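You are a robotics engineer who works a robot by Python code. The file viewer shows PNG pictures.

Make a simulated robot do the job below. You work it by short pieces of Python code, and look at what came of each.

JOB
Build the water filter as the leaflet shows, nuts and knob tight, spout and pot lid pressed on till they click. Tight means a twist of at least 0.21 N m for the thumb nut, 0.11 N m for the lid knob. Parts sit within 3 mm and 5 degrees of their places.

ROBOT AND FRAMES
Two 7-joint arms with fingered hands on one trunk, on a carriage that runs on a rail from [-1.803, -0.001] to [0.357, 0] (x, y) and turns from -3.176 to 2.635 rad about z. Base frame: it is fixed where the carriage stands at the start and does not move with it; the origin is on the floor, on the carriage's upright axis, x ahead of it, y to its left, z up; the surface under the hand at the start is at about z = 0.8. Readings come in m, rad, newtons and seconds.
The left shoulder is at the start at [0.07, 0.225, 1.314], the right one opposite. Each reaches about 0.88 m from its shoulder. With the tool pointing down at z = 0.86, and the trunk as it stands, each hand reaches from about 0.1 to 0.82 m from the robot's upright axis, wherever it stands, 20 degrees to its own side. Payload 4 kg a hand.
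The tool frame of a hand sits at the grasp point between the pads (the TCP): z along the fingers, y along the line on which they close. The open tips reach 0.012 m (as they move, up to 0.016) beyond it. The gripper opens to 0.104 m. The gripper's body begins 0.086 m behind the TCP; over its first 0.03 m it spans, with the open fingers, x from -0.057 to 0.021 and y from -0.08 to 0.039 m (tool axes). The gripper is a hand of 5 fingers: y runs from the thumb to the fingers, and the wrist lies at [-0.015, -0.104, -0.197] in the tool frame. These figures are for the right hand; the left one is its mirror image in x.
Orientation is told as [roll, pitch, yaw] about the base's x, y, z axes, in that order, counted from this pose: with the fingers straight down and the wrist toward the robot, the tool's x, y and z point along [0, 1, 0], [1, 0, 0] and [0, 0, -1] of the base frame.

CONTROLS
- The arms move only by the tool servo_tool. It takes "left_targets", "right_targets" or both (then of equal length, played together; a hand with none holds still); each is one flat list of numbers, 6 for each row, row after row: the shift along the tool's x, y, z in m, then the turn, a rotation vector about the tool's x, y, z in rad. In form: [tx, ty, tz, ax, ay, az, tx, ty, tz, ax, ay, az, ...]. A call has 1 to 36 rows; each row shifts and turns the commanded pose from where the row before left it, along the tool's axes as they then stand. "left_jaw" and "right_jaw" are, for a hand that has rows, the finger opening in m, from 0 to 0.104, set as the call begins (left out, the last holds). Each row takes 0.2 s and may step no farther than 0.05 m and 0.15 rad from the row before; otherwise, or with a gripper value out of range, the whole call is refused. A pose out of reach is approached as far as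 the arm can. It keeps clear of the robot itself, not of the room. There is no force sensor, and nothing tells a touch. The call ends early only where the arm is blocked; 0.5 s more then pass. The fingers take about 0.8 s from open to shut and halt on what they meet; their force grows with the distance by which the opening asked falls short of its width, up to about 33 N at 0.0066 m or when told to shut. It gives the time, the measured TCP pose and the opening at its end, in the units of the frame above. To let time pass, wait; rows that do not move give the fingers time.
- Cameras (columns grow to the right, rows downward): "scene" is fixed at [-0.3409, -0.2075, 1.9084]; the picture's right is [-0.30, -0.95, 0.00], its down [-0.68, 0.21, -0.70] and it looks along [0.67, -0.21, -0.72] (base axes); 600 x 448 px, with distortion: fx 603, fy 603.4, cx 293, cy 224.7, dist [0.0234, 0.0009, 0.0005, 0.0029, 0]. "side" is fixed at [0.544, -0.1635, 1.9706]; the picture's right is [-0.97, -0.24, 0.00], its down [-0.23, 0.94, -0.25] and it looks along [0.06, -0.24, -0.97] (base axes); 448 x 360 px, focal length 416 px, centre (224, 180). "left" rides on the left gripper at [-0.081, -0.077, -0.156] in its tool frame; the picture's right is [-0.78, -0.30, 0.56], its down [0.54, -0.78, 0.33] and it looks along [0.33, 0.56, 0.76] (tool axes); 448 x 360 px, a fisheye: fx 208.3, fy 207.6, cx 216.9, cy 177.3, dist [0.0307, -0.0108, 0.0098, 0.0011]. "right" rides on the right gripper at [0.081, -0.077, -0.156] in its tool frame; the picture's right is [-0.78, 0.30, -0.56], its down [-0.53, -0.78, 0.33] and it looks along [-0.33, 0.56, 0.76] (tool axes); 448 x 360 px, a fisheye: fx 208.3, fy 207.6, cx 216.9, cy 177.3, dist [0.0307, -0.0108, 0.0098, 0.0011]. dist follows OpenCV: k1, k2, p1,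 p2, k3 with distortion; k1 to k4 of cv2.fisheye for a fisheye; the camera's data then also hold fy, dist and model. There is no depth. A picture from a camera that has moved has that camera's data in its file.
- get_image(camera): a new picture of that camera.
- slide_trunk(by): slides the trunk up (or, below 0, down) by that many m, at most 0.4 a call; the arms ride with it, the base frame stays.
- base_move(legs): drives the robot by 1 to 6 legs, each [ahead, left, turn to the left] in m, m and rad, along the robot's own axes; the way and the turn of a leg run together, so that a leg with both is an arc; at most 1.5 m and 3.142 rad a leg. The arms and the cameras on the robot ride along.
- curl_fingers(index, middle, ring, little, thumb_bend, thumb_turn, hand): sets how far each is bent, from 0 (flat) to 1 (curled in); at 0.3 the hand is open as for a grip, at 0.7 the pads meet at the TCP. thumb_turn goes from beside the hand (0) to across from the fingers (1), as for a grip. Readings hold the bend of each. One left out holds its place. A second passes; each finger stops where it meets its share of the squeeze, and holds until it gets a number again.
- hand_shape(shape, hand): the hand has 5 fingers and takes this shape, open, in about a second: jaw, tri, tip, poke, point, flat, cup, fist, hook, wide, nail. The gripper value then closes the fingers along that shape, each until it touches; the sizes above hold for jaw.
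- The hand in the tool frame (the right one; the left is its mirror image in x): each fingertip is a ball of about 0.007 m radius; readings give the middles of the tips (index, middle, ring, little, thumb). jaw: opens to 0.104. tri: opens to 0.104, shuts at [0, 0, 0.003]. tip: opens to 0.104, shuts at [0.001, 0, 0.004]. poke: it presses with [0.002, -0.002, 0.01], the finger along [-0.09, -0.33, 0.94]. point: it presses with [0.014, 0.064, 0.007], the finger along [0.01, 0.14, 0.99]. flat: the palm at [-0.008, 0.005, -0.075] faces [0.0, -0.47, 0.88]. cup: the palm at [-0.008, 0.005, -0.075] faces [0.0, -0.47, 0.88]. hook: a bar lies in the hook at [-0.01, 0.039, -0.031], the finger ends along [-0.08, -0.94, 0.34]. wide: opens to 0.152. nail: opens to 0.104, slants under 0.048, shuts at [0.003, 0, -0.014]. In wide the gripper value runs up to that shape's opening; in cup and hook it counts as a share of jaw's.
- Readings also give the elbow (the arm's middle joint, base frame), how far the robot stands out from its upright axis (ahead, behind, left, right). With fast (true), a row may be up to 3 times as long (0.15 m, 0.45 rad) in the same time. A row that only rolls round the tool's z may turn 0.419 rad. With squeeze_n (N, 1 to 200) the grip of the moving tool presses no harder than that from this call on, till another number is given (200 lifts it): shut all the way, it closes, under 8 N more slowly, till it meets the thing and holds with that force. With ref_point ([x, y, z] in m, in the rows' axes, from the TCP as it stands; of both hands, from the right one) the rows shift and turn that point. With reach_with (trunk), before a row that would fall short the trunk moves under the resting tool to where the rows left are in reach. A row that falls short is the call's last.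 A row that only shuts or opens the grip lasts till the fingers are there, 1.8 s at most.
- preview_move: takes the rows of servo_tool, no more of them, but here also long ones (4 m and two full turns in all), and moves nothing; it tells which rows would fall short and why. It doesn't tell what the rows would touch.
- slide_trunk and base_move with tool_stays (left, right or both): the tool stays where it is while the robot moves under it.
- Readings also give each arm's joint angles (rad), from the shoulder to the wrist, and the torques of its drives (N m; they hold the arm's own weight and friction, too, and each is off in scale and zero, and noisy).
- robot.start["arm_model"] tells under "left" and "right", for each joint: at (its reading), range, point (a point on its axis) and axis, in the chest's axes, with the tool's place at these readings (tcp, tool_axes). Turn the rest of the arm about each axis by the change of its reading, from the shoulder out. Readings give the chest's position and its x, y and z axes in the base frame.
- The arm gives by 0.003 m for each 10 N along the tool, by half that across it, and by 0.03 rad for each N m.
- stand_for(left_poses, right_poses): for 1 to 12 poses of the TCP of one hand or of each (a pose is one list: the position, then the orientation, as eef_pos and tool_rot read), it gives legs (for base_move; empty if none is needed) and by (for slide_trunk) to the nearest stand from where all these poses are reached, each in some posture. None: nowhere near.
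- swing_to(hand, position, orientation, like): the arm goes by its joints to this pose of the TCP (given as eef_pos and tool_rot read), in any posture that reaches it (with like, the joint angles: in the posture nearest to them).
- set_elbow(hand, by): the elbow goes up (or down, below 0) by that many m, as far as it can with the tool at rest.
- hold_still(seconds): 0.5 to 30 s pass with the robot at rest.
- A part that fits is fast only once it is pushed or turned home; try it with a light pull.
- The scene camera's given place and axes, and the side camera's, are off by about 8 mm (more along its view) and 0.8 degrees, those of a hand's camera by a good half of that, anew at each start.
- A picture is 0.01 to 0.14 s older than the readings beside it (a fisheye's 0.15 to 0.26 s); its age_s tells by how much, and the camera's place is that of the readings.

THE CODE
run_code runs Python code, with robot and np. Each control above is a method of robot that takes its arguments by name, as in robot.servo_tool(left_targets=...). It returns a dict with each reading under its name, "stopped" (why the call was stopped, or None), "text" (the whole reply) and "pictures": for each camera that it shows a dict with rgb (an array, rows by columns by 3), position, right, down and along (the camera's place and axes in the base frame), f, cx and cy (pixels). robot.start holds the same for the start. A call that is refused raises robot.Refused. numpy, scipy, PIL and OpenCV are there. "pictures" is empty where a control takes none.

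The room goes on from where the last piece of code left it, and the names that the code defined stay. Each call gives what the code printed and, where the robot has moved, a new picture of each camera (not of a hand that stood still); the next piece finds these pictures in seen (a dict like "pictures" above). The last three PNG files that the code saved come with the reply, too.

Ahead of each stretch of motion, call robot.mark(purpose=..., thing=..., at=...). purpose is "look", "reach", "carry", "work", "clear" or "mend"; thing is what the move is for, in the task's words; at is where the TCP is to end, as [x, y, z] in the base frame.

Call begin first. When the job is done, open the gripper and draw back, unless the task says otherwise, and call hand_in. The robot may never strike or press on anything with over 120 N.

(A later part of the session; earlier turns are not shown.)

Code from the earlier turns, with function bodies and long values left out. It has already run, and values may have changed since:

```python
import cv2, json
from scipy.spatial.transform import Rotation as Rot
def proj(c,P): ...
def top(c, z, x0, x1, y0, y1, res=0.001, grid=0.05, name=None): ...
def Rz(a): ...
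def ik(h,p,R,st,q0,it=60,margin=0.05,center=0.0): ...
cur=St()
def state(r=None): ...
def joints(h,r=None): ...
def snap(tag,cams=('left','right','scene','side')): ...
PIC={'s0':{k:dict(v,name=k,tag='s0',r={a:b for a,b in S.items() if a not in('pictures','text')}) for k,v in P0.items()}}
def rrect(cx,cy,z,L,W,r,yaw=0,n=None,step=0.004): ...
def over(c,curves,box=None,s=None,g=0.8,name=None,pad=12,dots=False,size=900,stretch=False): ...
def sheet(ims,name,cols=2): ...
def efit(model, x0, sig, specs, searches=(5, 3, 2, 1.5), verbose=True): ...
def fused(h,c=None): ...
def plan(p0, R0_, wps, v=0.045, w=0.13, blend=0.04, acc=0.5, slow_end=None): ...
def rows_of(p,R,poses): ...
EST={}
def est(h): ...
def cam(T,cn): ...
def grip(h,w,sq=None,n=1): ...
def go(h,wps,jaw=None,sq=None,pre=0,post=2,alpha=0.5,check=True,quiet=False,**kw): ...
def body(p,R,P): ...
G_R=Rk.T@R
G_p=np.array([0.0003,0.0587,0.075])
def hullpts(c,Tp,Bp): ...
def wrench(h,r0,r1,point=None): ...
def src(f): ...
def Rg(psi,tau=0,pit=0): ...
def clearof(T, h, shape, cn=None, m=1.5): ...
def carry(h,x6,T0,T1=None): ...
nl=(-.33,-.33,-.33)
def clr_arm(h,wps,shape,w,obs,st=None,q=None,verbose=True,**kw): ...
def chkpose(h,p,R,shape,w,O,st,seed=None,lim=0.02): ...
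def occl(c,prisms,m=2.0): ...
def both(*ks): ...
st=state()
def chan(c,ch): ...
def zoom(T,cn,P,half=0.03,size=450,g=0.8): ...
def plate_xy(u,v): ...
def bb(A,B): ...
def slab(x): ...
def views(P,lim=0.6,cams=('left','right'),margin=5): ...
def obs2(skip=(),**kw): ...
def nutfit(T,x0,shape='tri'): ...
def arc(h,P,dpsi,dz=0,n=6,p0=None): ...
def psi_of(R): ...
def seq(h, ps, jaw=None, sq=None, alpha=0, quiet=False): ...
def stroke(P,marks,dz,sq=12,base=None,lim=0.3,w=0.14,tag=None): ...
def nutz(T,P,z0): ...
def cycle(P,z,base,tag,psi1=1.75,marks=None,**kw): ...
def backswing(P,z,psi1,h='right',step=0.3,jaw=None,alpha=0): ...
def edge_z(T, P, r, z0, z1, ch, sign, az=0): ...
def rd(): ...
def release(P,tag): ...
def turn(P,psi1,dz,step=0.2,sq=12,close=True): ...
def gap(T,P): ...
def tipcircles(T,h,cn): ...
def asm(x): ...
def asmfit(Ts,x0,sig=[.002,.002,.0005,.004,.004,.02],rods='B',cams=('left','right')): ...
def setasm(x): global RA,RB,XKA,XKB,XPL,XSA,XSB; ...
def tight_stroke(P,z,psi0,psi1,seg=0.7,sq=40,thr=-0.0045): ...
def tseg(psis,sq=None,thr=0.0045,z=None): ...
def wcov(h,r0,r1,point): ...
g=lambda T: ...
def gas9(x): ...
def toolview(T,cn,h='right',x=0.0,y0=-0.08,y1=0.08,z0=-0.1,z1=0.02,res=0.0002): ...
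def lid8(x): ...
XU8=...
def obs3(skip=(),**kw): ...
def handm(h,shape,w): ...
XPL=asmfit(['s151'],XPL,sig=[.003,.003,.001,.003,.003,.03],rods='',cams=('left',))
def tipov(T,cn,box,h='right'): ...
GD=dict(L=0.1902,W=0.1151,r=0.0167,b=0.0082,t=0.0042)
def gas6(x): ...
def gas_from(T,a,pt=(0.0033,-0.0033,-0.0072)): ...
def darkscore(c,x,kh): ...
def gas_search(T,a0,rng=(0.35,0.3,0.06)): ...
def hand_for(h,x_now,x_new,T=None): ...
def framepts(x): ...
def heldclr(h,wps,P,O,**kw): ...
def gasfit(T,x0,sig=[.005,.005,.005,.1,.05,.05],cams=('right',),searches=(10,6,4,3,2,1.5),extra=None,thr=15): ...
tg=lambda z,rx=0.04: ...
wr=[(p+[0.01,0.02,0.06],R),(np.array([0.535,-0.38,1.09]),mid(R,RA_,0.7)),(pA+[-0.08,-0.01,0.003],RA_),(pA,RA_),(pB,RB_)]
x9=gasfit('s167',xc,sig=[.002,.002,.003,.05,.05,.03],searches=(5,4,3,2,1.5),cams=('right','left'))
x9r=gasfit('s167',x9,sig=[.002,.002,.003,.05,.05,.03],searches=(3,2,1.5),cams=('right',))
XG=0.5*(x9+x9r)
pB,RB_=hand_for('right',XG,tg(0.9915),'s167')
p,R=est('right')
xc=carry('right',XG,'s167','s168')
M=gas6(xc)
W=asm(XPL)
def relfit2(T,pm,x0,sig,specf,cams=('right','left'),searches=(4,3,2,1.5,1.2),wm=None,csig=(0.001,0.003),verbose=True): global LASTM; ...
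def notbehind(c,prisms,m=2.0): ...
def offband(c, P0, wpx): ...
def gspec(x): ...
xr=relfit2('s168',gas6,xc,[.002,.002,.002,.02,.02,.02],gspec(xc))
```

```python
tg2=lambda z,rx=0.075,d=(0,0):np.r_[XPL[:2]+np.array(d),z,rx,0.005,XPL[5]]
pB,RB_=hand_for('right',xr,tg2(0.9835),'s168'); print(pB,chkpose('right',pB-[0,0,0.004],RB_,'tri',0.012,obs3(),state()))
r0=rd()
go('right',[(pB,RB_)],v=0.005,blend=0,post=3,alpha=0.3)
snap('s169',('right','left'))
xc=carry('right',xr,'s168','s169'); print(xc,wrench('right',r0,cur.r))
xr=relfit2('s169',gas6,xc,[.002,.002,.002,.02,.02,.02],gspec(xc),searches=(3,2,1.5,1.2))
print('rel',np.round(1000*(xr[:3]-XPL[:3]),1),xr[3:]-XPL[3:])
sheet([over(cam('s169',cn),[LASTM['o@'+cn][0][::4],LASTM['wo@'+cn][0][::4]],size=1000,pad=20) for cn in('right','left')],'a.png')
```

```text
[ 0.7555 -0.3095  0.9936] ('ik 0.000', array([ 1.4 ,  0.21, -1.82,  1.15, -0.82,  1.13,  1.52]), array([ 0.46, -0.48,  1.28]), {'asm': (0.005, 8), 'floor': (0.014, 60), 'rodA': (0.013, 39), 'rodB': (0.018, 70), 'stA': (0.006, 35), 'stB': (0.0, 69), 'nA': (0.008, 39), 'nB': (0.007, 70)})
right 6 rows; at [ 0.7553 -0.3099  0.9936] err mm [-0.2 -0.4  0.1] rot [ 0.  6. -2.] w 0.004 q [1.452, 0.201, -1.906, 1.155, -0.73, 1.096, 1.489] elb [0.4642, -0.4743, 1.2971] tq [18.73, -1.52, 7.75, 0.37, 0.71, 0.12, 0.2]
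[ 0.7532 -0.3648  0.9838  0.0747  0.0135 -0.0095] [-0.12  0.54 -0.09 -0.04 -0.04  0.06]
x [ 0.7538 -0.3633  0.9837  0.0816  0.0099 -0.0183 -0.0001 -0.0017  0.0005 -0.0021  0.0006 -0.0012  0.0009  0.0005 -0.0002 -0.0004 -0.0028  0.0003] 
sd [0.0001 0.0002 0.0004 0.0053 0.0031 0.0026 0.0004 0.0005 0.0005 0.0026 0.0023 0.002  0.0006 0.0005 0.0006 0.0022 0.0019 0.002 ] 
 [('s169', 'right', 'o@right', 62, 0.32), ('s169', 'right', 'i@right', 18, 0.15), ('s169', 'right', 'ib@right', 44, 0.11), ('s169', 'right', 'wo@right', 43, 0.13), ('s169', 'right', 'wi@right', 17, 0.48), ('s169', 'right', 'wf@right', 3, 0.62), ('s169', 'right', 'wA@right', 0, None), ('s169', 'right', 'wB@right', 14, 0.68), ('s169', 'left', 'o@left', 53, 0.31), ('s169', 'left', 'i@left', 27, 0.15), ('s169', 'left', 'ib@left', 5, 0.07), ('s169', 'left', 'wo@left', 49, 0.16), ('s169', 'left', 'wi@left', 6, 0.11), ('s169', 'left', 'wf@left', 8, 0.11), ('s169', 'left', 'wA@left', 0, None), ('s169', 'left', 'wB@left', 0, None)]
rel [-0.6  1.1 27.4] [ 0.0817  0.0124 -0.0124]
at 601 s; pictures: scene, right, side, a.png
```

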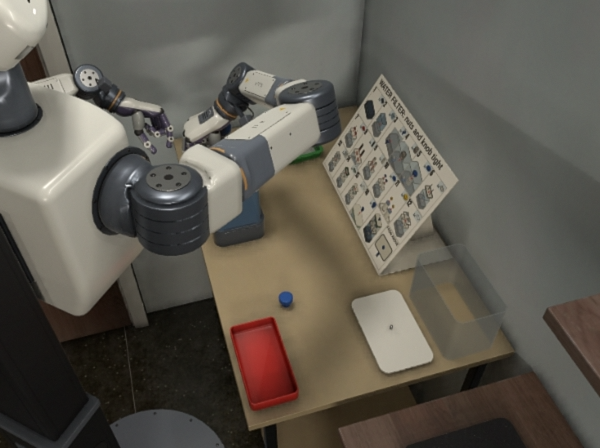

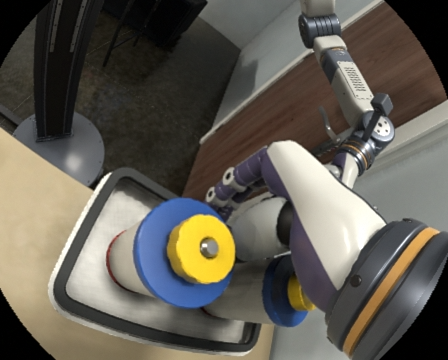

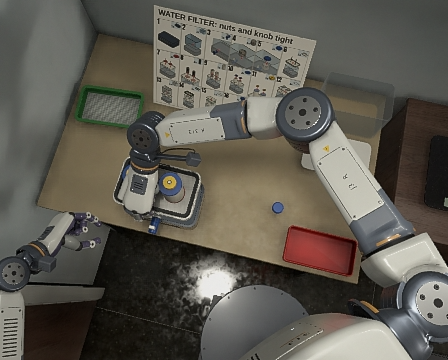

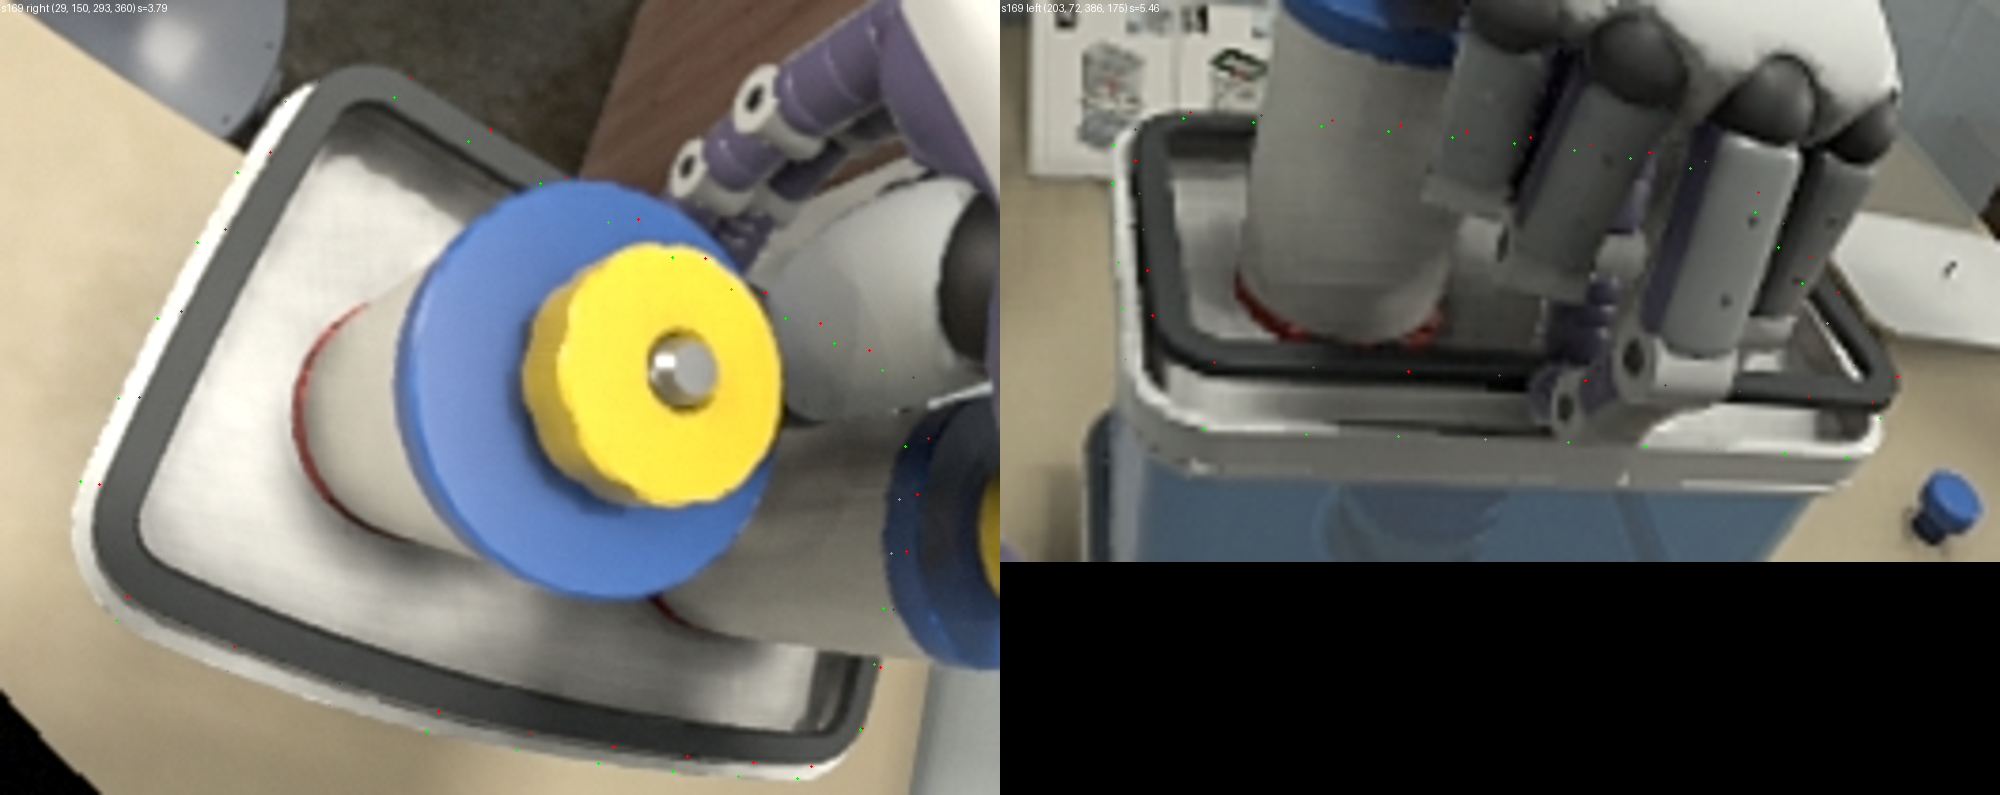

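```python
def topv(T,cn,z,x0,x1,y0,y1,res,g=0.8,grid=0.01):
    im=top(cam(T,cn),z,x0,x1,y0,y1,res=res,grid=grid); return im
sheet([topv('s169','right',0.9775,0.64,0.87,-0.44,-0.29,0.000125),topv('s169','left',0.9775,0.64,0.87,-0.44,-0.29,0.000125)],'a.png',cols=1)
print(cam('s169','right')['position'],cam('s169','left')['position'])
```

```text
[ 0.6662 -0.3932  1.1394] [ 0.8757 -0.1416  1.1466]
at 601 s; pictures: none, as the robot has not moved
```

```python
topv('s169','right',0.9775,0.64,0.87,-0.44,-0.29,0.000125).save('a.png'); topv('s169','left',0.9775,0.64,0.87,-0.44,-0.29,0.00016).save('b.png')
```

```text
at 601 s; pictures: a.png, b.png
```

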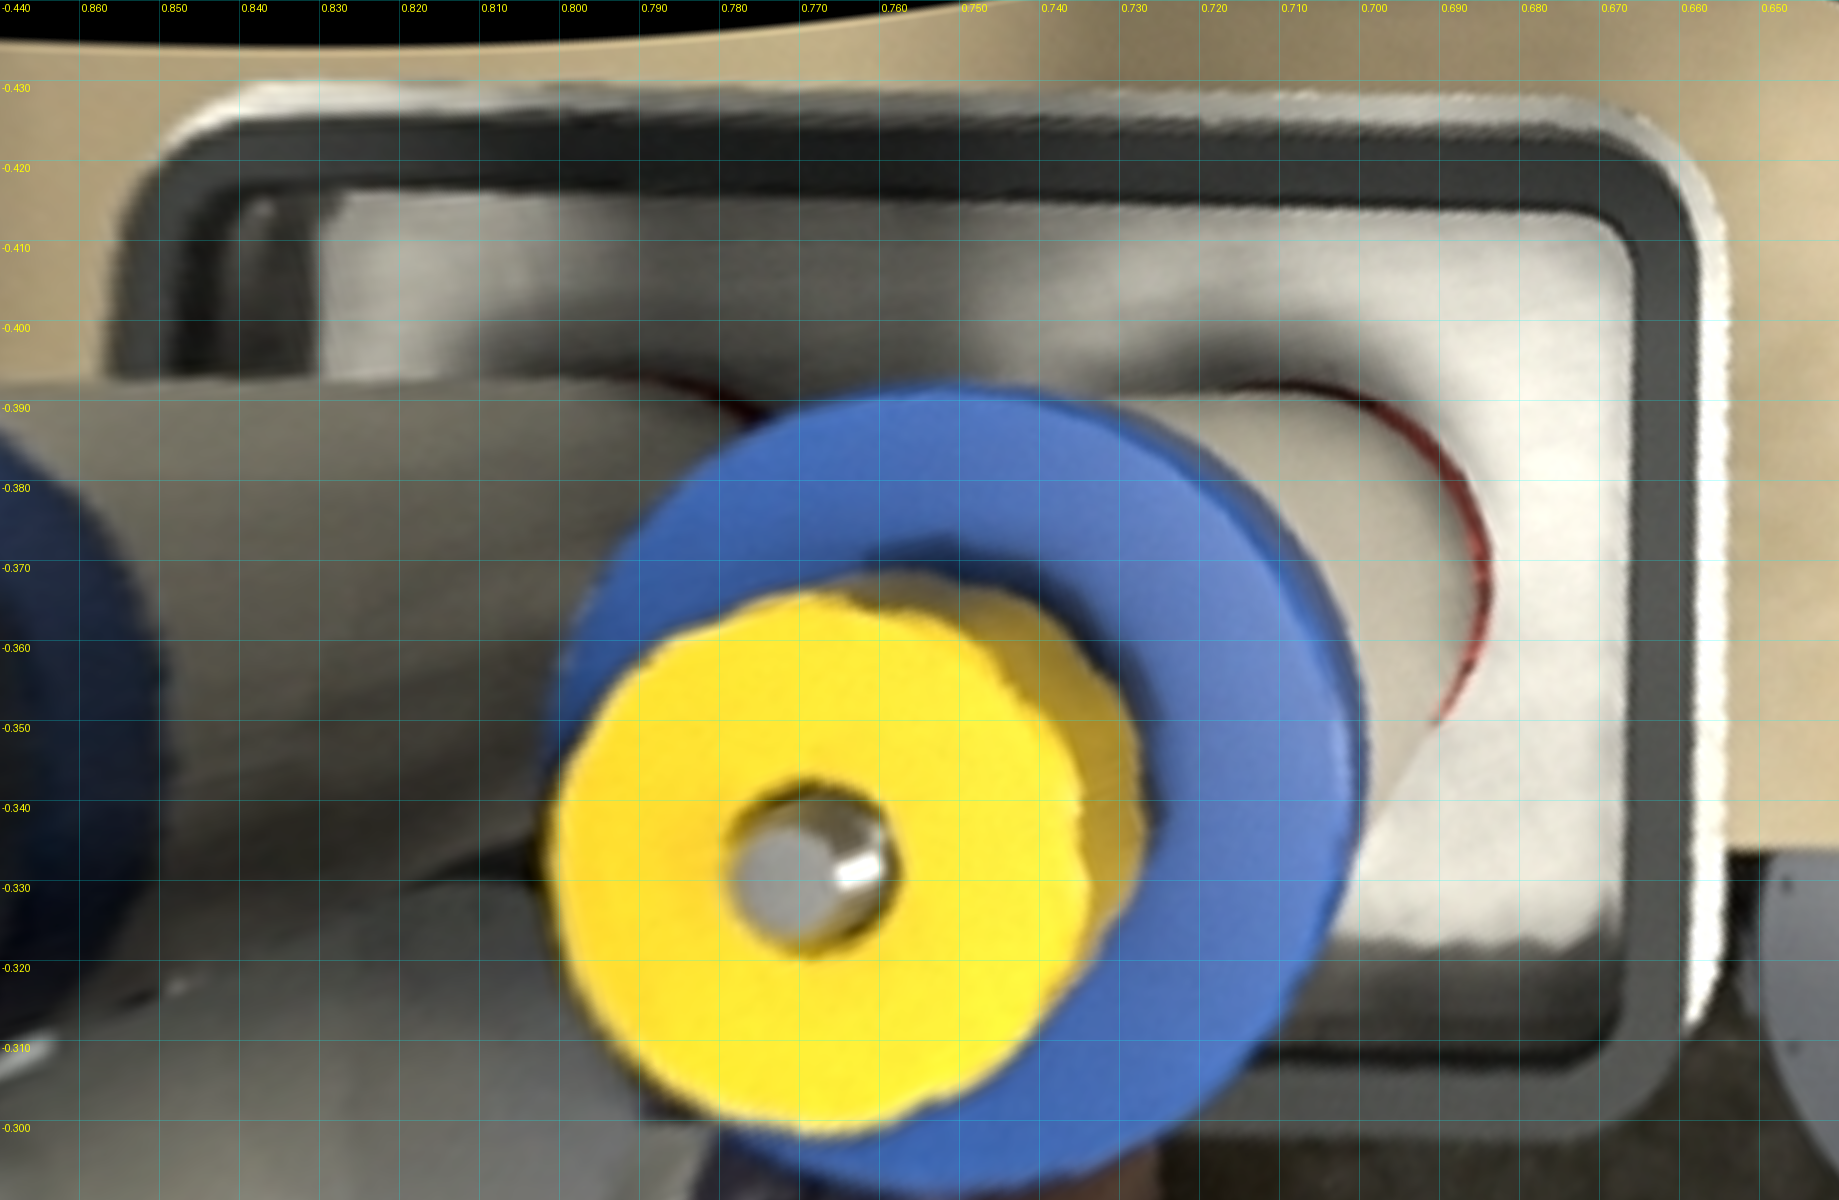

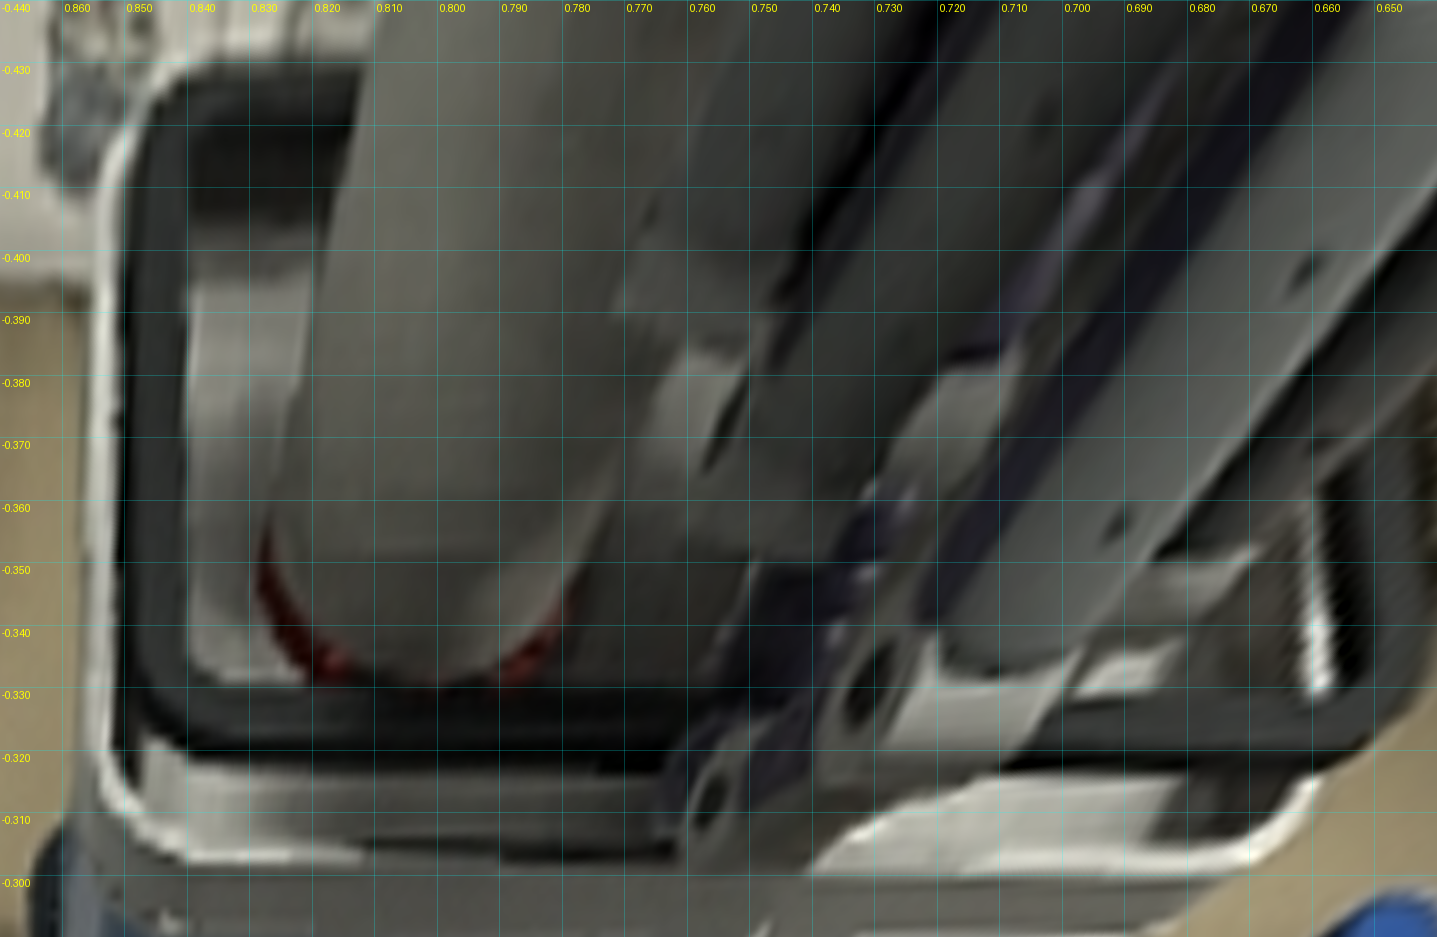

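```python
xr2=xr.copy(); xr2[5]=XPL[5]-0.009
pB,RB_=hand_for('right',xr2,tg2(0.9792,0.082,(0.0,0.0002)),'s169'); print(pB)
r0=rd(); p,R=est('right')
go('right',[(np.r_[pB[:2],p[2]-0.0005],RB_),(pB,RB_)],v=0.003,blend=0,post=3,alpha=0)
snap('s170',('right','left'))
xc=carry('right',xr2,'s169','s170'); print(xc,wrench('right',r0,cur.r),cur.r['right_fingertips'])
xr=relfit2('s170',gas6,xc,[.002,.002,.002,.02,.02,.02],gspec(xc),searches=(3,2,1.5,1.2))
print('rel',np.round(1000*(xr[:3]-XPL[:3]),1),xr[3:]-XPL[3:])
topv('s170','right',0.9775,0.64,0.87,-0.44,-0.29,0.00016).save('a.png'); topv('s170','left',0.9775,0.64,0.87,-0.44,-0.29,0.00016).save('b.png')
```

```text
[ 0.7555 -0.3105  0.9891]
right 6 rows; at [ 0.7566 -0.3089  0.9883] err mm [ 1.1  1.6 -0.8] rot [-2.  0. -3.] w 0.0032 q [1.443, 0.199, -1.906, 1.148, -0.735, 1.093, 1.473] elb [0.4642, -0.4758, 1.2929] tq [19.31, -1.19, 7.7, 0.26, 0.72, 0.09, 0.23]
[ 0.7556 -0.3624  0.9785  0.0803  0.0011 -0.0071] [-0.09 -0.45  0.51  0.   -0.01 -0.05] [[0.0092, 0.0049, 0.0037], [-0.0099, 0.0075, 0.0022], [-0.0253, -0.0039, -0.065], [-0.0361, -0.0051, -0.0703], [-0.0003, -0.0086, 0.0015]]
x [ 0.7547 -0.363   0.9782  0.0818  0.005   0.0055  0.0007 -0.0006  0.0007  0.0001 -0.0013 -0.0038  0.001   0.0006 -0.0002 -0.0005 -0.0024 -0.0001] 
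sd [0.0001 0.0002 0.0004 0.0052 0.0035 0.0023 0.0004 0.0005 0.0004 0.0026 0.0022 0.0016 0.0006 0.0006 0.0007 0.0023 0.0022 0.002 ] 
 [('s170', 'right', 'o@right', 62, 0.71), ('s170', 'right', 'i@right', 18, 0.06), ('s170', 'right', 'ib@right', 44, 0.08), ('s170', 'right', 'wo@right', 49, 0.19), ('s170', 'right', 'wi@right', 50, 0.39), ('s170', 'right', 'wf@right', 10, 0.58), ('s170', 'right', 'wA@right', 0, None), ('s170', 'right', 'wB@right', 12, 0.72), ('s170', 'left', 'o@left', 48, 0.21), ('s170', 'left', 'i@left', 29, 0.09), ('s170', 'left', 'ib@left', 5, 0.3), ('s170', 'left', 'wo@left', 47, 0.23), ('s170', 'left', 'wi@left', 0, None), ('s170', 'left', 'wf@left', 4, 0.29), ('s170', 'left', 'wA@left', 1, 0.32), ('s170', 'left', 'wB@left', 0, None)]
rel [ 0.4  1.4 21.9] [0.0819 0.0075 0.0114]
at 602 s; pictures: scene, right, side, a.png, b.png
```

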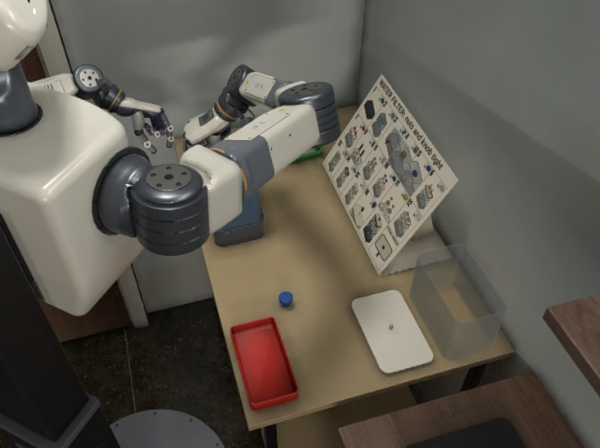

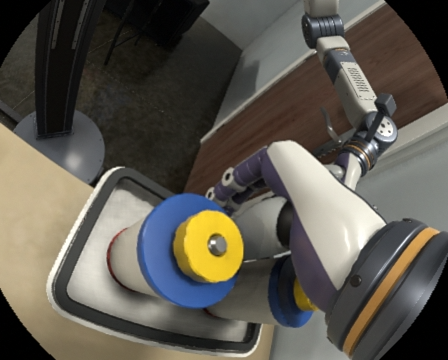

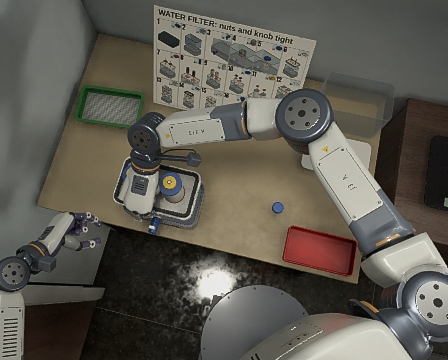

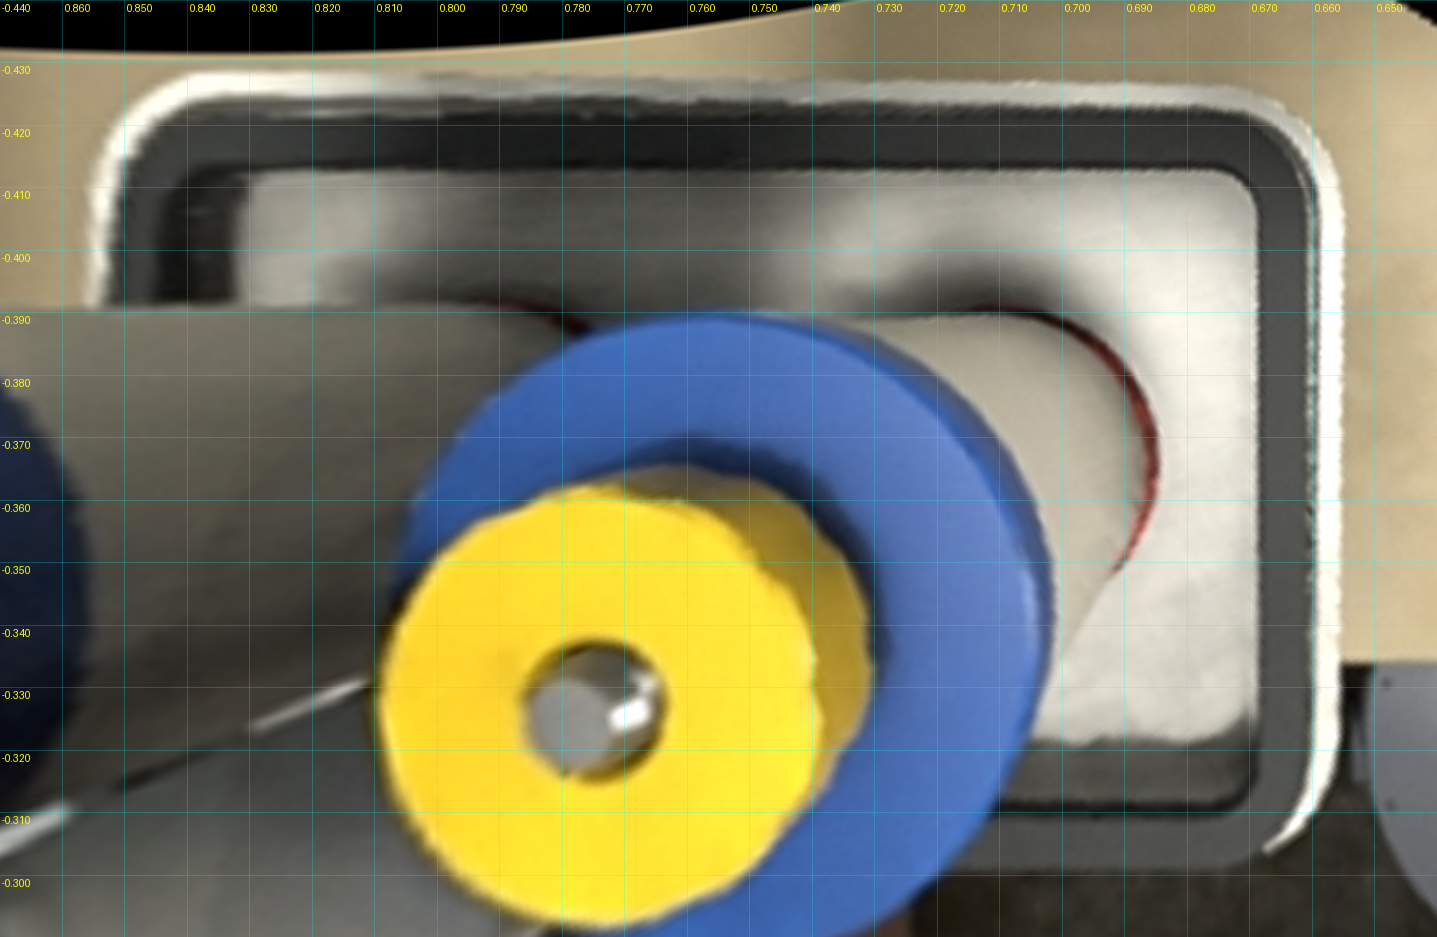

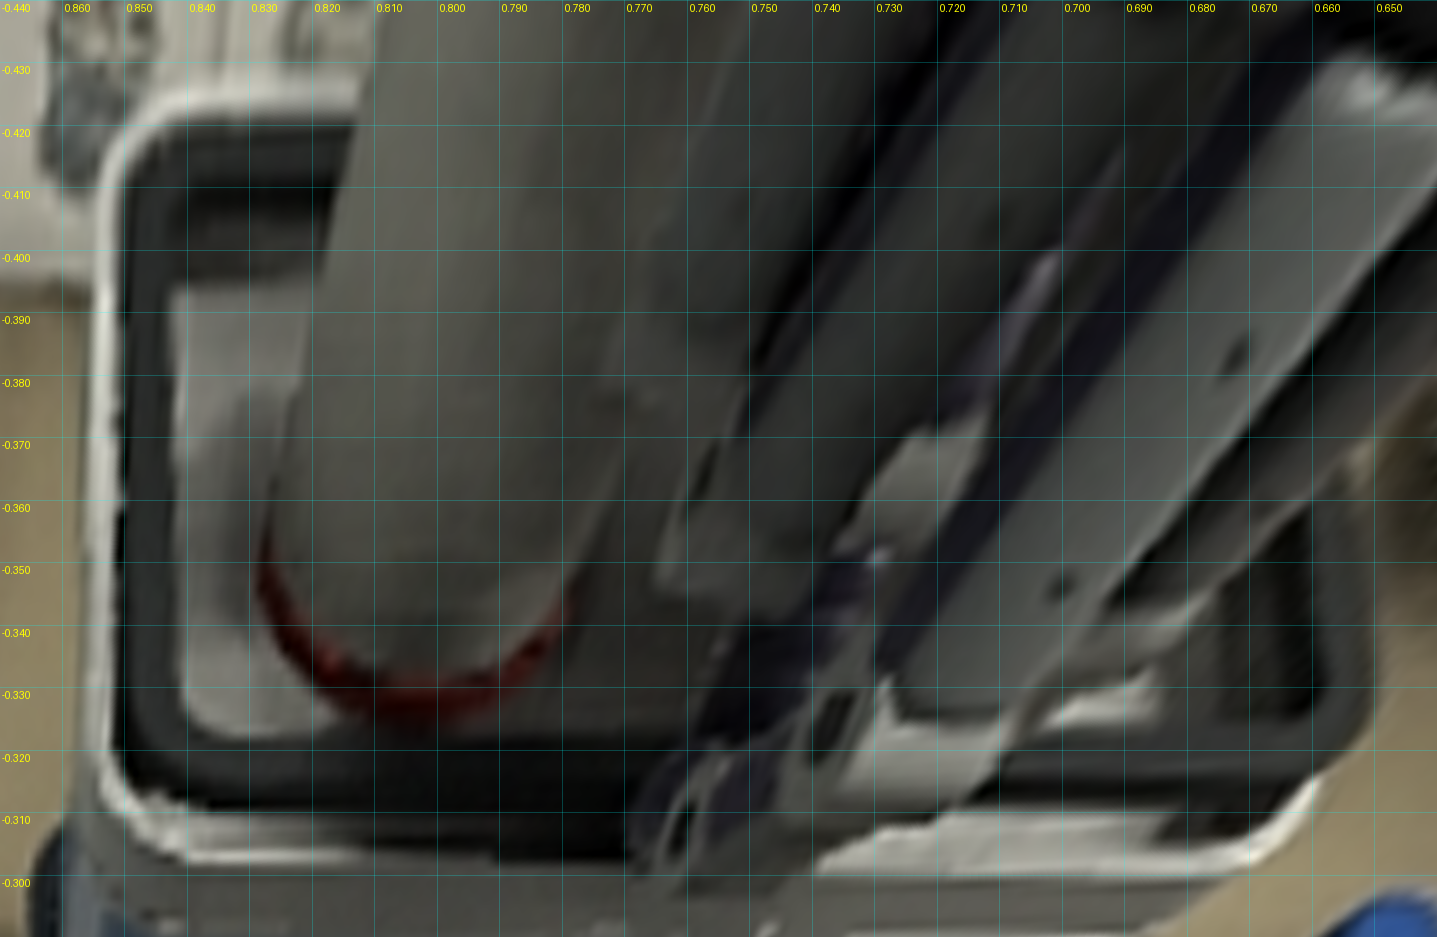

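```python
p,R=est('right'); c0=xr[:3]; D=Rz(-0.008)
pn=c0+D@(p-c0)+[0,-0.0013,0]
seq('right',[(pn,D@R)]*3,quiet=True)
robot.mark(purpose='clear', thing='gasket', at=[float(pn[0]),float(pn[1]),1.10])
grip('right',0.016,n=3)
snap('s171',('right','left'))
topv('s171','right',0.9688,0.64,0.87,-0.44,-0.29,0.00016).save('a.png'); topv('s171','left',0.9688,0.64,0.87,-0.44,-0.29,0.00016).save('b.png')
```

```text
right grip w 0.0146 tips [[0.0091, 0.0145, 0.0039], [-0.009, 0.0154, 0.0035], [-0.0236, -0.0062, -0.0564], [-0.0361, -0.0073, -0.062], [-0.0001, -0.0158, 0.003]] bend [0.64, 0.64, 0.95, 0.96, 0.65, 1.0] pos [0.7575, -0.3109, 0.9869] None
at 606 s; pictures: scene, right, side, a.png, b.png
```

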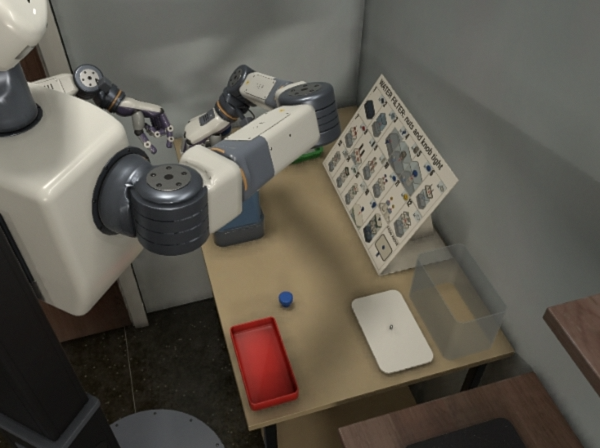

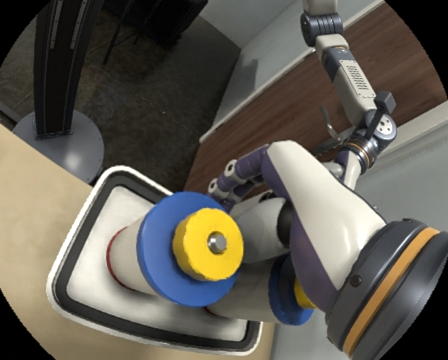

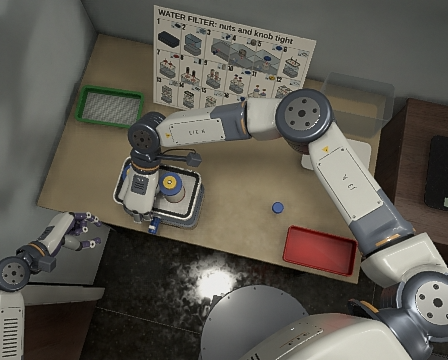

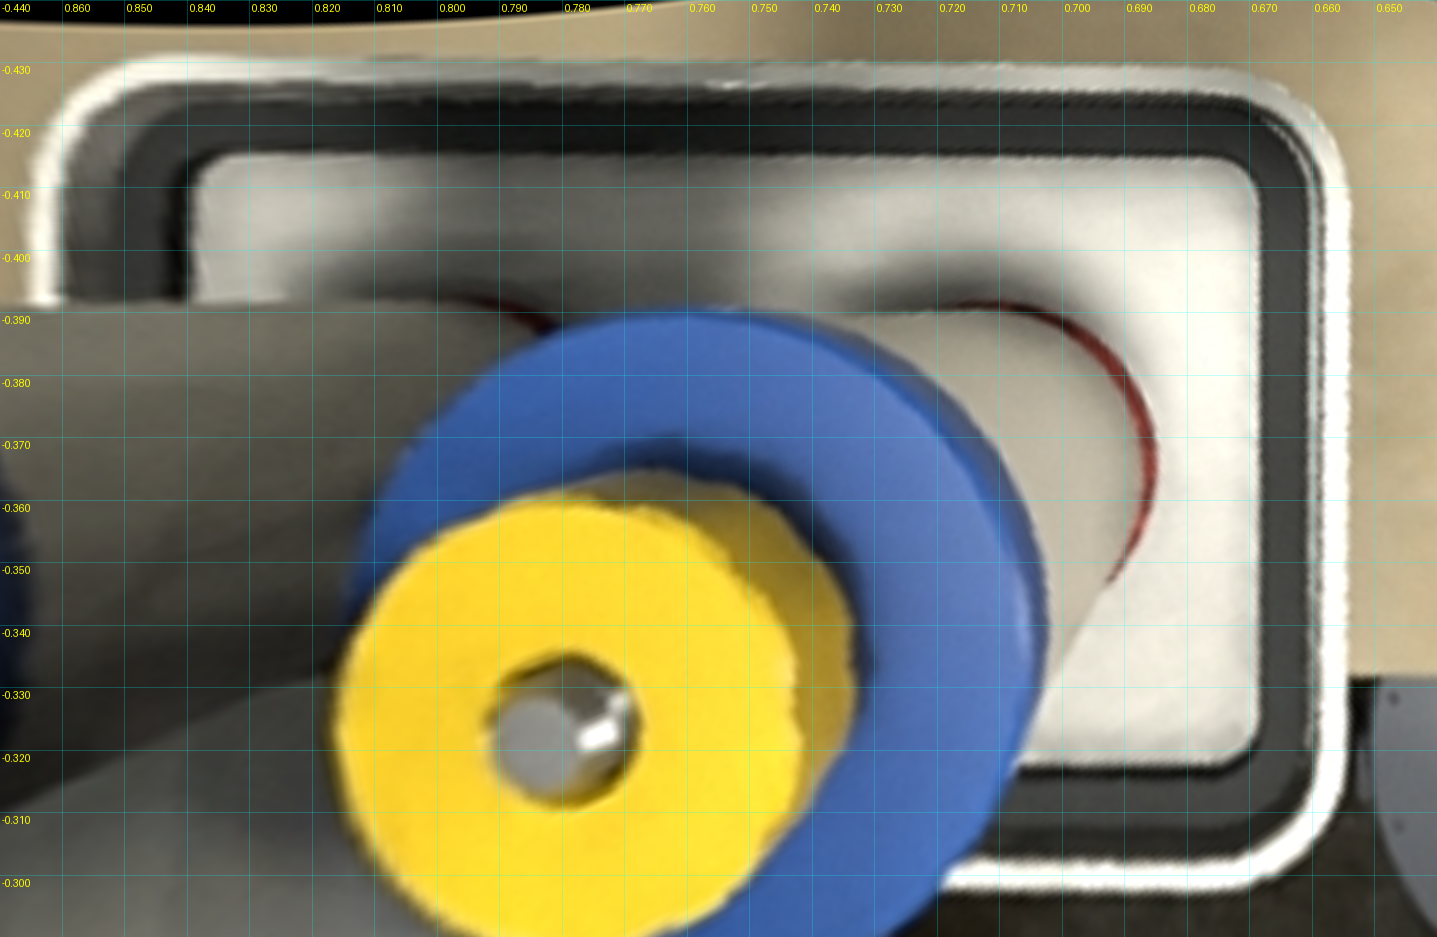

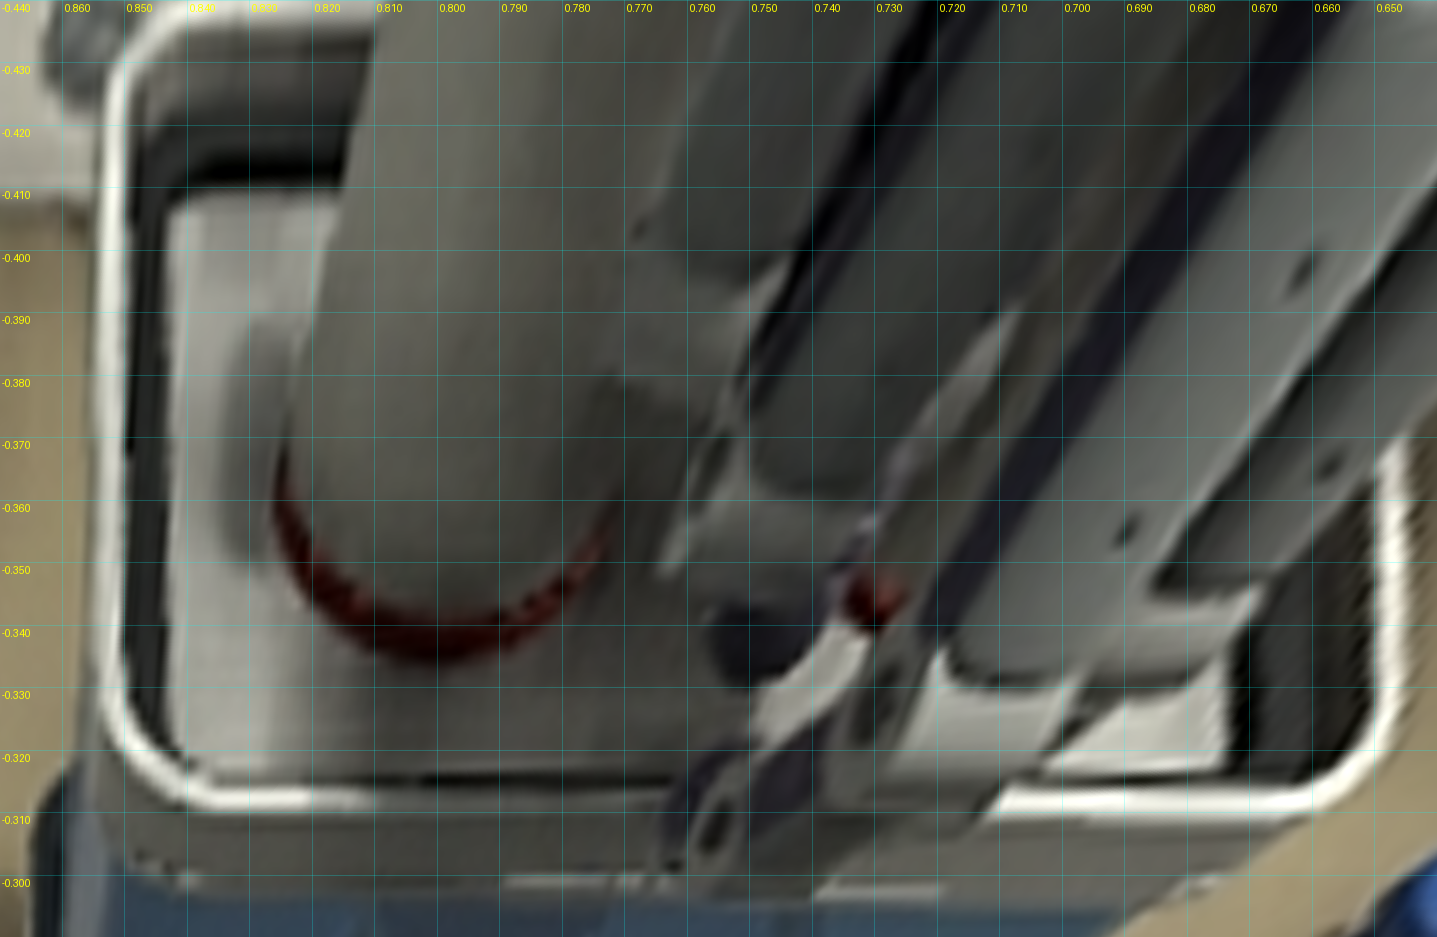

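```python
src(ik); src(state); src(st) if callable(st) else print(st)
print(G_R,G_p)
print(state(), joints('right'))
def solve(h,p,R,S,n=24,seed=0):
    rng=np.random.default_rng(seed); rg=np.array(robot.start['arm_model'][h]['range']); out=[]
    for k in range(n):
        q0=joints(h) if k==0 else rg[:,0]+(rg[:,1]-rg[:,0])*rng.uniform(0.15,0.85,7)
        q,e,er,pts=ik(h,np.array(p,float),R,S,q0,center=0.05)
        if e+.2*er<0.002: out.append((round(float(np.minimum(q-rg[:,0],rg[:,1]-q).min()),2),np.round(q,2).tolist(),np.round(pts[3],2).tolist()))
    return sorted(out,reverse=True)
```

```text
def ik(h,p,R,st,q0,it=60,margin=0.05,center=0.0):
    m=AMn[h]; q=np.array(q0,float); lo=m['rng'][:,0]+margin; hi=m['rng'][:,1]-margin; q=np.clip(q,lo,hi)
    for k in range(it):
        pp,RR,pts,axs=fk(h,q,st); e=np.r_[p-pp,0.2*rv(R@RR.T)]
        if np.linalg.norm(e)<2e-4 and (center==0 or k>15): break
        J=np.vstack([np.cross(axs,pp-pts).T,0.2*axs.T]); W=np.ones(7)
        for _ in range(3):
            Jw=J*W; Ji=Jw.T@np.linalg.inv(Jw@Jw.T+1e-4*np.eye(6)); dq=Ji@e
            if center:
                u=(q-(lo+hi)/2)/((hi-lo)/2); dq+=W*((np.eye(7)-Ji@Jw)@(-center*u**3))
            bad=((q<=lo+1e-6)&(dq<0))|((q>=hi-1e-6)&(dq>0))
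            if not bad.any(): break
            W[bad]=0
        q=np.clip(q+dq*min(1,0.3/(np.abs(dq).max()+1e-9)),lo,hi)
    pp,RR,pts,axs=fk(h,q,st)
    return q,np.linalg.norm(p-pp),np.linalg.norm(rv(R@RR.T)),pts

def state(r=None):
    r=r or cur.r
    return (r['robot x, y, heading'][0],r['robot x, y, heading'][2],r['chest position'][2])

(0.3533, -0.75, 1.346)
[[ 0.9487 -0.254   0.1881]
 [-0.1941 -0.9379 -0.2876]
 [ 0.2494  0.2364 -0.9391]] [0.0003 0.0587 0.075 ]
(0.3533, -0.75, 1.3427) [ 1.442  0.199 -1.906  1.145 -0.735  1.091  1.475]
at 606 s; pictures: none, as the robot has not moved
```

```python
for S in ((0.3533,-0.75,1.343),(0.3533,-0.75,1.43),(0.3533,-0.3,1.43),(0.3533,-1.2,1.43)):
    print('STATE',S)
    for nm,p,R in (('pick',[0.30,-0.696,0.9126],Rg(-1.558,0,-0.12)),('o1 hi',[0.755,-0.309,1.20],Rg(-1.577,0,-0.2)),('o1 lo',[0.755,-0.309,1.08],Rg(-1.577,0,-0.2)),('o2 hi',[0.755,-0.42,1.20],Rg(1.565,0,-0.2)),('o2 lo',[0.755,-0.42,1.08],Rg(1.565,0,-0.2))):
        s=solve('right',p,R,S,n=14); print('  ',nm,s[:1],[a for a in s if a[1][5]>0][:1] if s and s[0][1][5]<0 else [a for a in s if a[1][5]<0][:1])
```

```text
STATE (0.3533, -0.75, 1.343)
   pick [(0.3, [0.24, -0.1, 0.93, 1.83, -0.12, -1.13, -0.19], [0.33, -0.26, 1.02])] []
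   o1 hi [(0.1, [1.95, -0.12, -1.85, 1.58, -1.73, 1.9, -0.74], [0.52, -0.38, 1.46])] [(0.06, [2.38, -0.34, -2.26, 1.58, 1.88, -1.41, 2.37], [0.5, -0.27, 1.56])]
   o1 lo [(0.12, [1.66, -0.14, -1.93, 1.55, -1.97, 1.89, -0.65], [0.54, -0.39, 1.37])] [(0.1, [1.95, -0.3, -2.22, 1.55, 1.51, -1.56, 2.57], [0.55, -0.33, 1.45])]
   o2 hi [(0.37, [1.83, 0.16, -2.16, 0.78, -0.18, 1.64, 1.27], [0.47, -0.46, 1.42])] [(0.06, [1.39, 0.14, -0.91, 0.78, 1.86, -1.95, -1.52], [0.47, -0.46, 1.29])]
   o2 lo [(0.4, [1.48, 0.19, -1.73, 0.73, -0.68, 1.6, 1.29], [0.47, -0.47, 1.31])] [(0.11, [1.18, 0.1, -0.81, 0.73, 1.63, -1.89, -1.7], [0.47, -0.44, 1.23])]
STATE (0.3533, -0.75, 1.43)
   pick [(0.38, [0.1, -0.03, 0.82, 1.6, -0.08, -0.88, -0.01], [0.28, -0.25, 1.09])] []
   o1 hi [(0.12, [1.75, -0.14, -1.91, 1.57, -1.9, 1.89, -0.66], [0.54, -0.39, 1.48])] [(0.08, [2.08, -0.32, -2.24, 1.57, 1.63, -1.5, 2.53], [0.54, -0.32, 1.57])]
   o1 lo [(0.15, [1.6, -0.25, -2.17, 1.44, 1.21, -1.69, 2.59], [0.56, -0.36, 1.43])] [(0.11, [1.4, -0.14, -1.93, 1.44, -2.22, 1.89, -0.67], [0.54, -0.39, 1.37])]
   o2 hi [(0.38, [1.53, 0.21, -1.72, 0.76, -0.66, 1.62, 1.34], [0.46, -0.48, 1.41])] [(0.09, [1.23, 0.11, -0.82, 0.76, 1.67, -1.92, -1.63], [0.47, -0.45, 1.33])]
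   o2 lo [(0.41, [1.33, 0.09, -1.74, 0.5, -0.73, 1.6, 1.14], [0.49, -0.44, 1.35])] [(0.19, [1.12, 0.02, -0.79, 0.5, 1.49, -1.82, -1.92], [0.48, -0.42, 1.29])]
STATE (0.3533, -0.3, 1.43)
   pick [(0.4, [0.2, 0.0, 1.68, 1.65, 0.17, -0.95, -0.54], [0.41, -0.27, 1.1])] []
   o1 hi [(0.25, [1.99, 0.29, -2.22, 1.97, -1.64, 1.76, -0.32], [0.62, -0.4, 1.55])] []
   o1 lo [(0.25, [1.72, 0.22, -2.32, 1.84, -1.83, 1.67, -0.21], [0.65, -0.39, 1.47])] [(0.05, [0.14, -0.35, -0.28, 1.84, -1.2, -1.81, 1.12], [0.45, -0.14, 1.12])]
   o2 hi [(0.61, [1.59, 1.03, -1.77, 1.4, -0.67, 1.4, 1.48], [0.45, -0.56, 1.43])] [(0.13, [0.81, 0.78, -0.45, 1.4, 1.83, -1.87, -1.36], [0.47, -0.52, 1.27])]
   o2 lo [(0.73, [1.35, 0.95, -1.78, 1.26, -0.68, 1.28, 1.28], [0.47, -0.55, 1.38])] [(0.21, [0.64, 0.69, -0.42, 1.26, 1.65, -1.79, -1.6], [0.46, -0.49, 1.23])]
STATE (0.3533, -1.2, 1.43)
   pick [(1.11, [0.85, 0.71, -1.46, 1.3, 0.21, -0.86, 1.56], [0.05, -0.41, 1.25])] [(0.05, [1.21, 0.65, -2.09, 1.3, -2.81, 0.78, -1.18], [0.08, -0.46, 1.32])]
   o1 hi [] []
   o1 lo [] []
   o2 hi [] []
   o2 lo [] []
at 606 s; pictures: none, as the robot has not moved
```

```python
EST['right']=fused('right',PIC['s171']['right']); p,R=est('right')
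PSU=-np.pi/2+XU8[2]; wallU=XU8[:2]+Rz(XU8[2])[:2,:2]@[0,0.0555]; RU=Rg(PSU,0,-0.12); print(wallU)
wr=[(p+[0,0.004,0.02],Rg(1.56,0,-0.05)),(p+[0,0.006,0.115],Rg(1.54)),(np.array([0.55,-0.48,1.10]),Rg(0.2)),(np.r_[wallU+[0.02,0.015],1.0],Rg(-1.35,0,-0.1)),(np.r_[wallU,0.957],RU)]
O=obs3(); O['shelf']=lambda B:np.linalg.norm(np.c_[np.maximum(B[:,0]+0.03,0),np.maximum(B[:,1]+0.62,0),np.maximum(np.abs(B[:,2]-1.34)-0.02,0)],axis=1)-B[:,3]
q=clr_arm('right',wr,'tri',0.016,O,blend=0.02)
ps=plan(p,R,wr,v=0.045,blend=0.02); print(len(ps)); print(robot.preview_move(right_targets=rows_of(p,R,ps)[:216])['text'][:500])
```

```text
[ 0.299  -0.6958]
right ikerr 0.062 qend [ 0.06  0.1   0.9   1.9  -2.81  1.23  2.95] q6 max 1.64 q4 max 2.18 elb [ 0.24 -0.27  1.01] {'asm': (0.012, 8, array([ 0.757, -0.309,  0.996])), 'floor': (0.021, 60, array([ 0.757, -0.309,  0.996])), 'rodA': (0.019, 39, array([ 0.757, -0.309,  0.996])), 'rodB': (0.024, 70, array([ 0.757, -0.309,  0.996])), 'utank': (0.013, 8, array([ 0.299, -0.696,  0.957])), 'stA': (0.007, 67, array([ 0.757, -0.309,  0.996])), 'stB': (0.004, 67, array([ 0.757, -0.309,  0.996])), 'nA': (0.016, 39, array([ 0.757, -0.309,  0.996])), 'nB': (0.013, 70, array([ 0.757, -0.309,  0.996]))}
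28
right hand would fall short: row 25, 26, 27, 28 (row 25: joint 5, 7 at its end (1 is at the shoulder); short by 0.015 m and 0.087 rad; another posture of the arm reaches the last pose; with reach_with the robot looks for a place from which the rows are in reach)
right fingertips at the last pose, as now bent (base frame): [[0.308, -0.711, 0.954], [0.29, -0.712, 0.954], [0.275, -0.683, 1.011], [0.262, -0.682, 1.017], [0.299, -0.681, 0.951]]
at 611 s; pictures: scene, side
```

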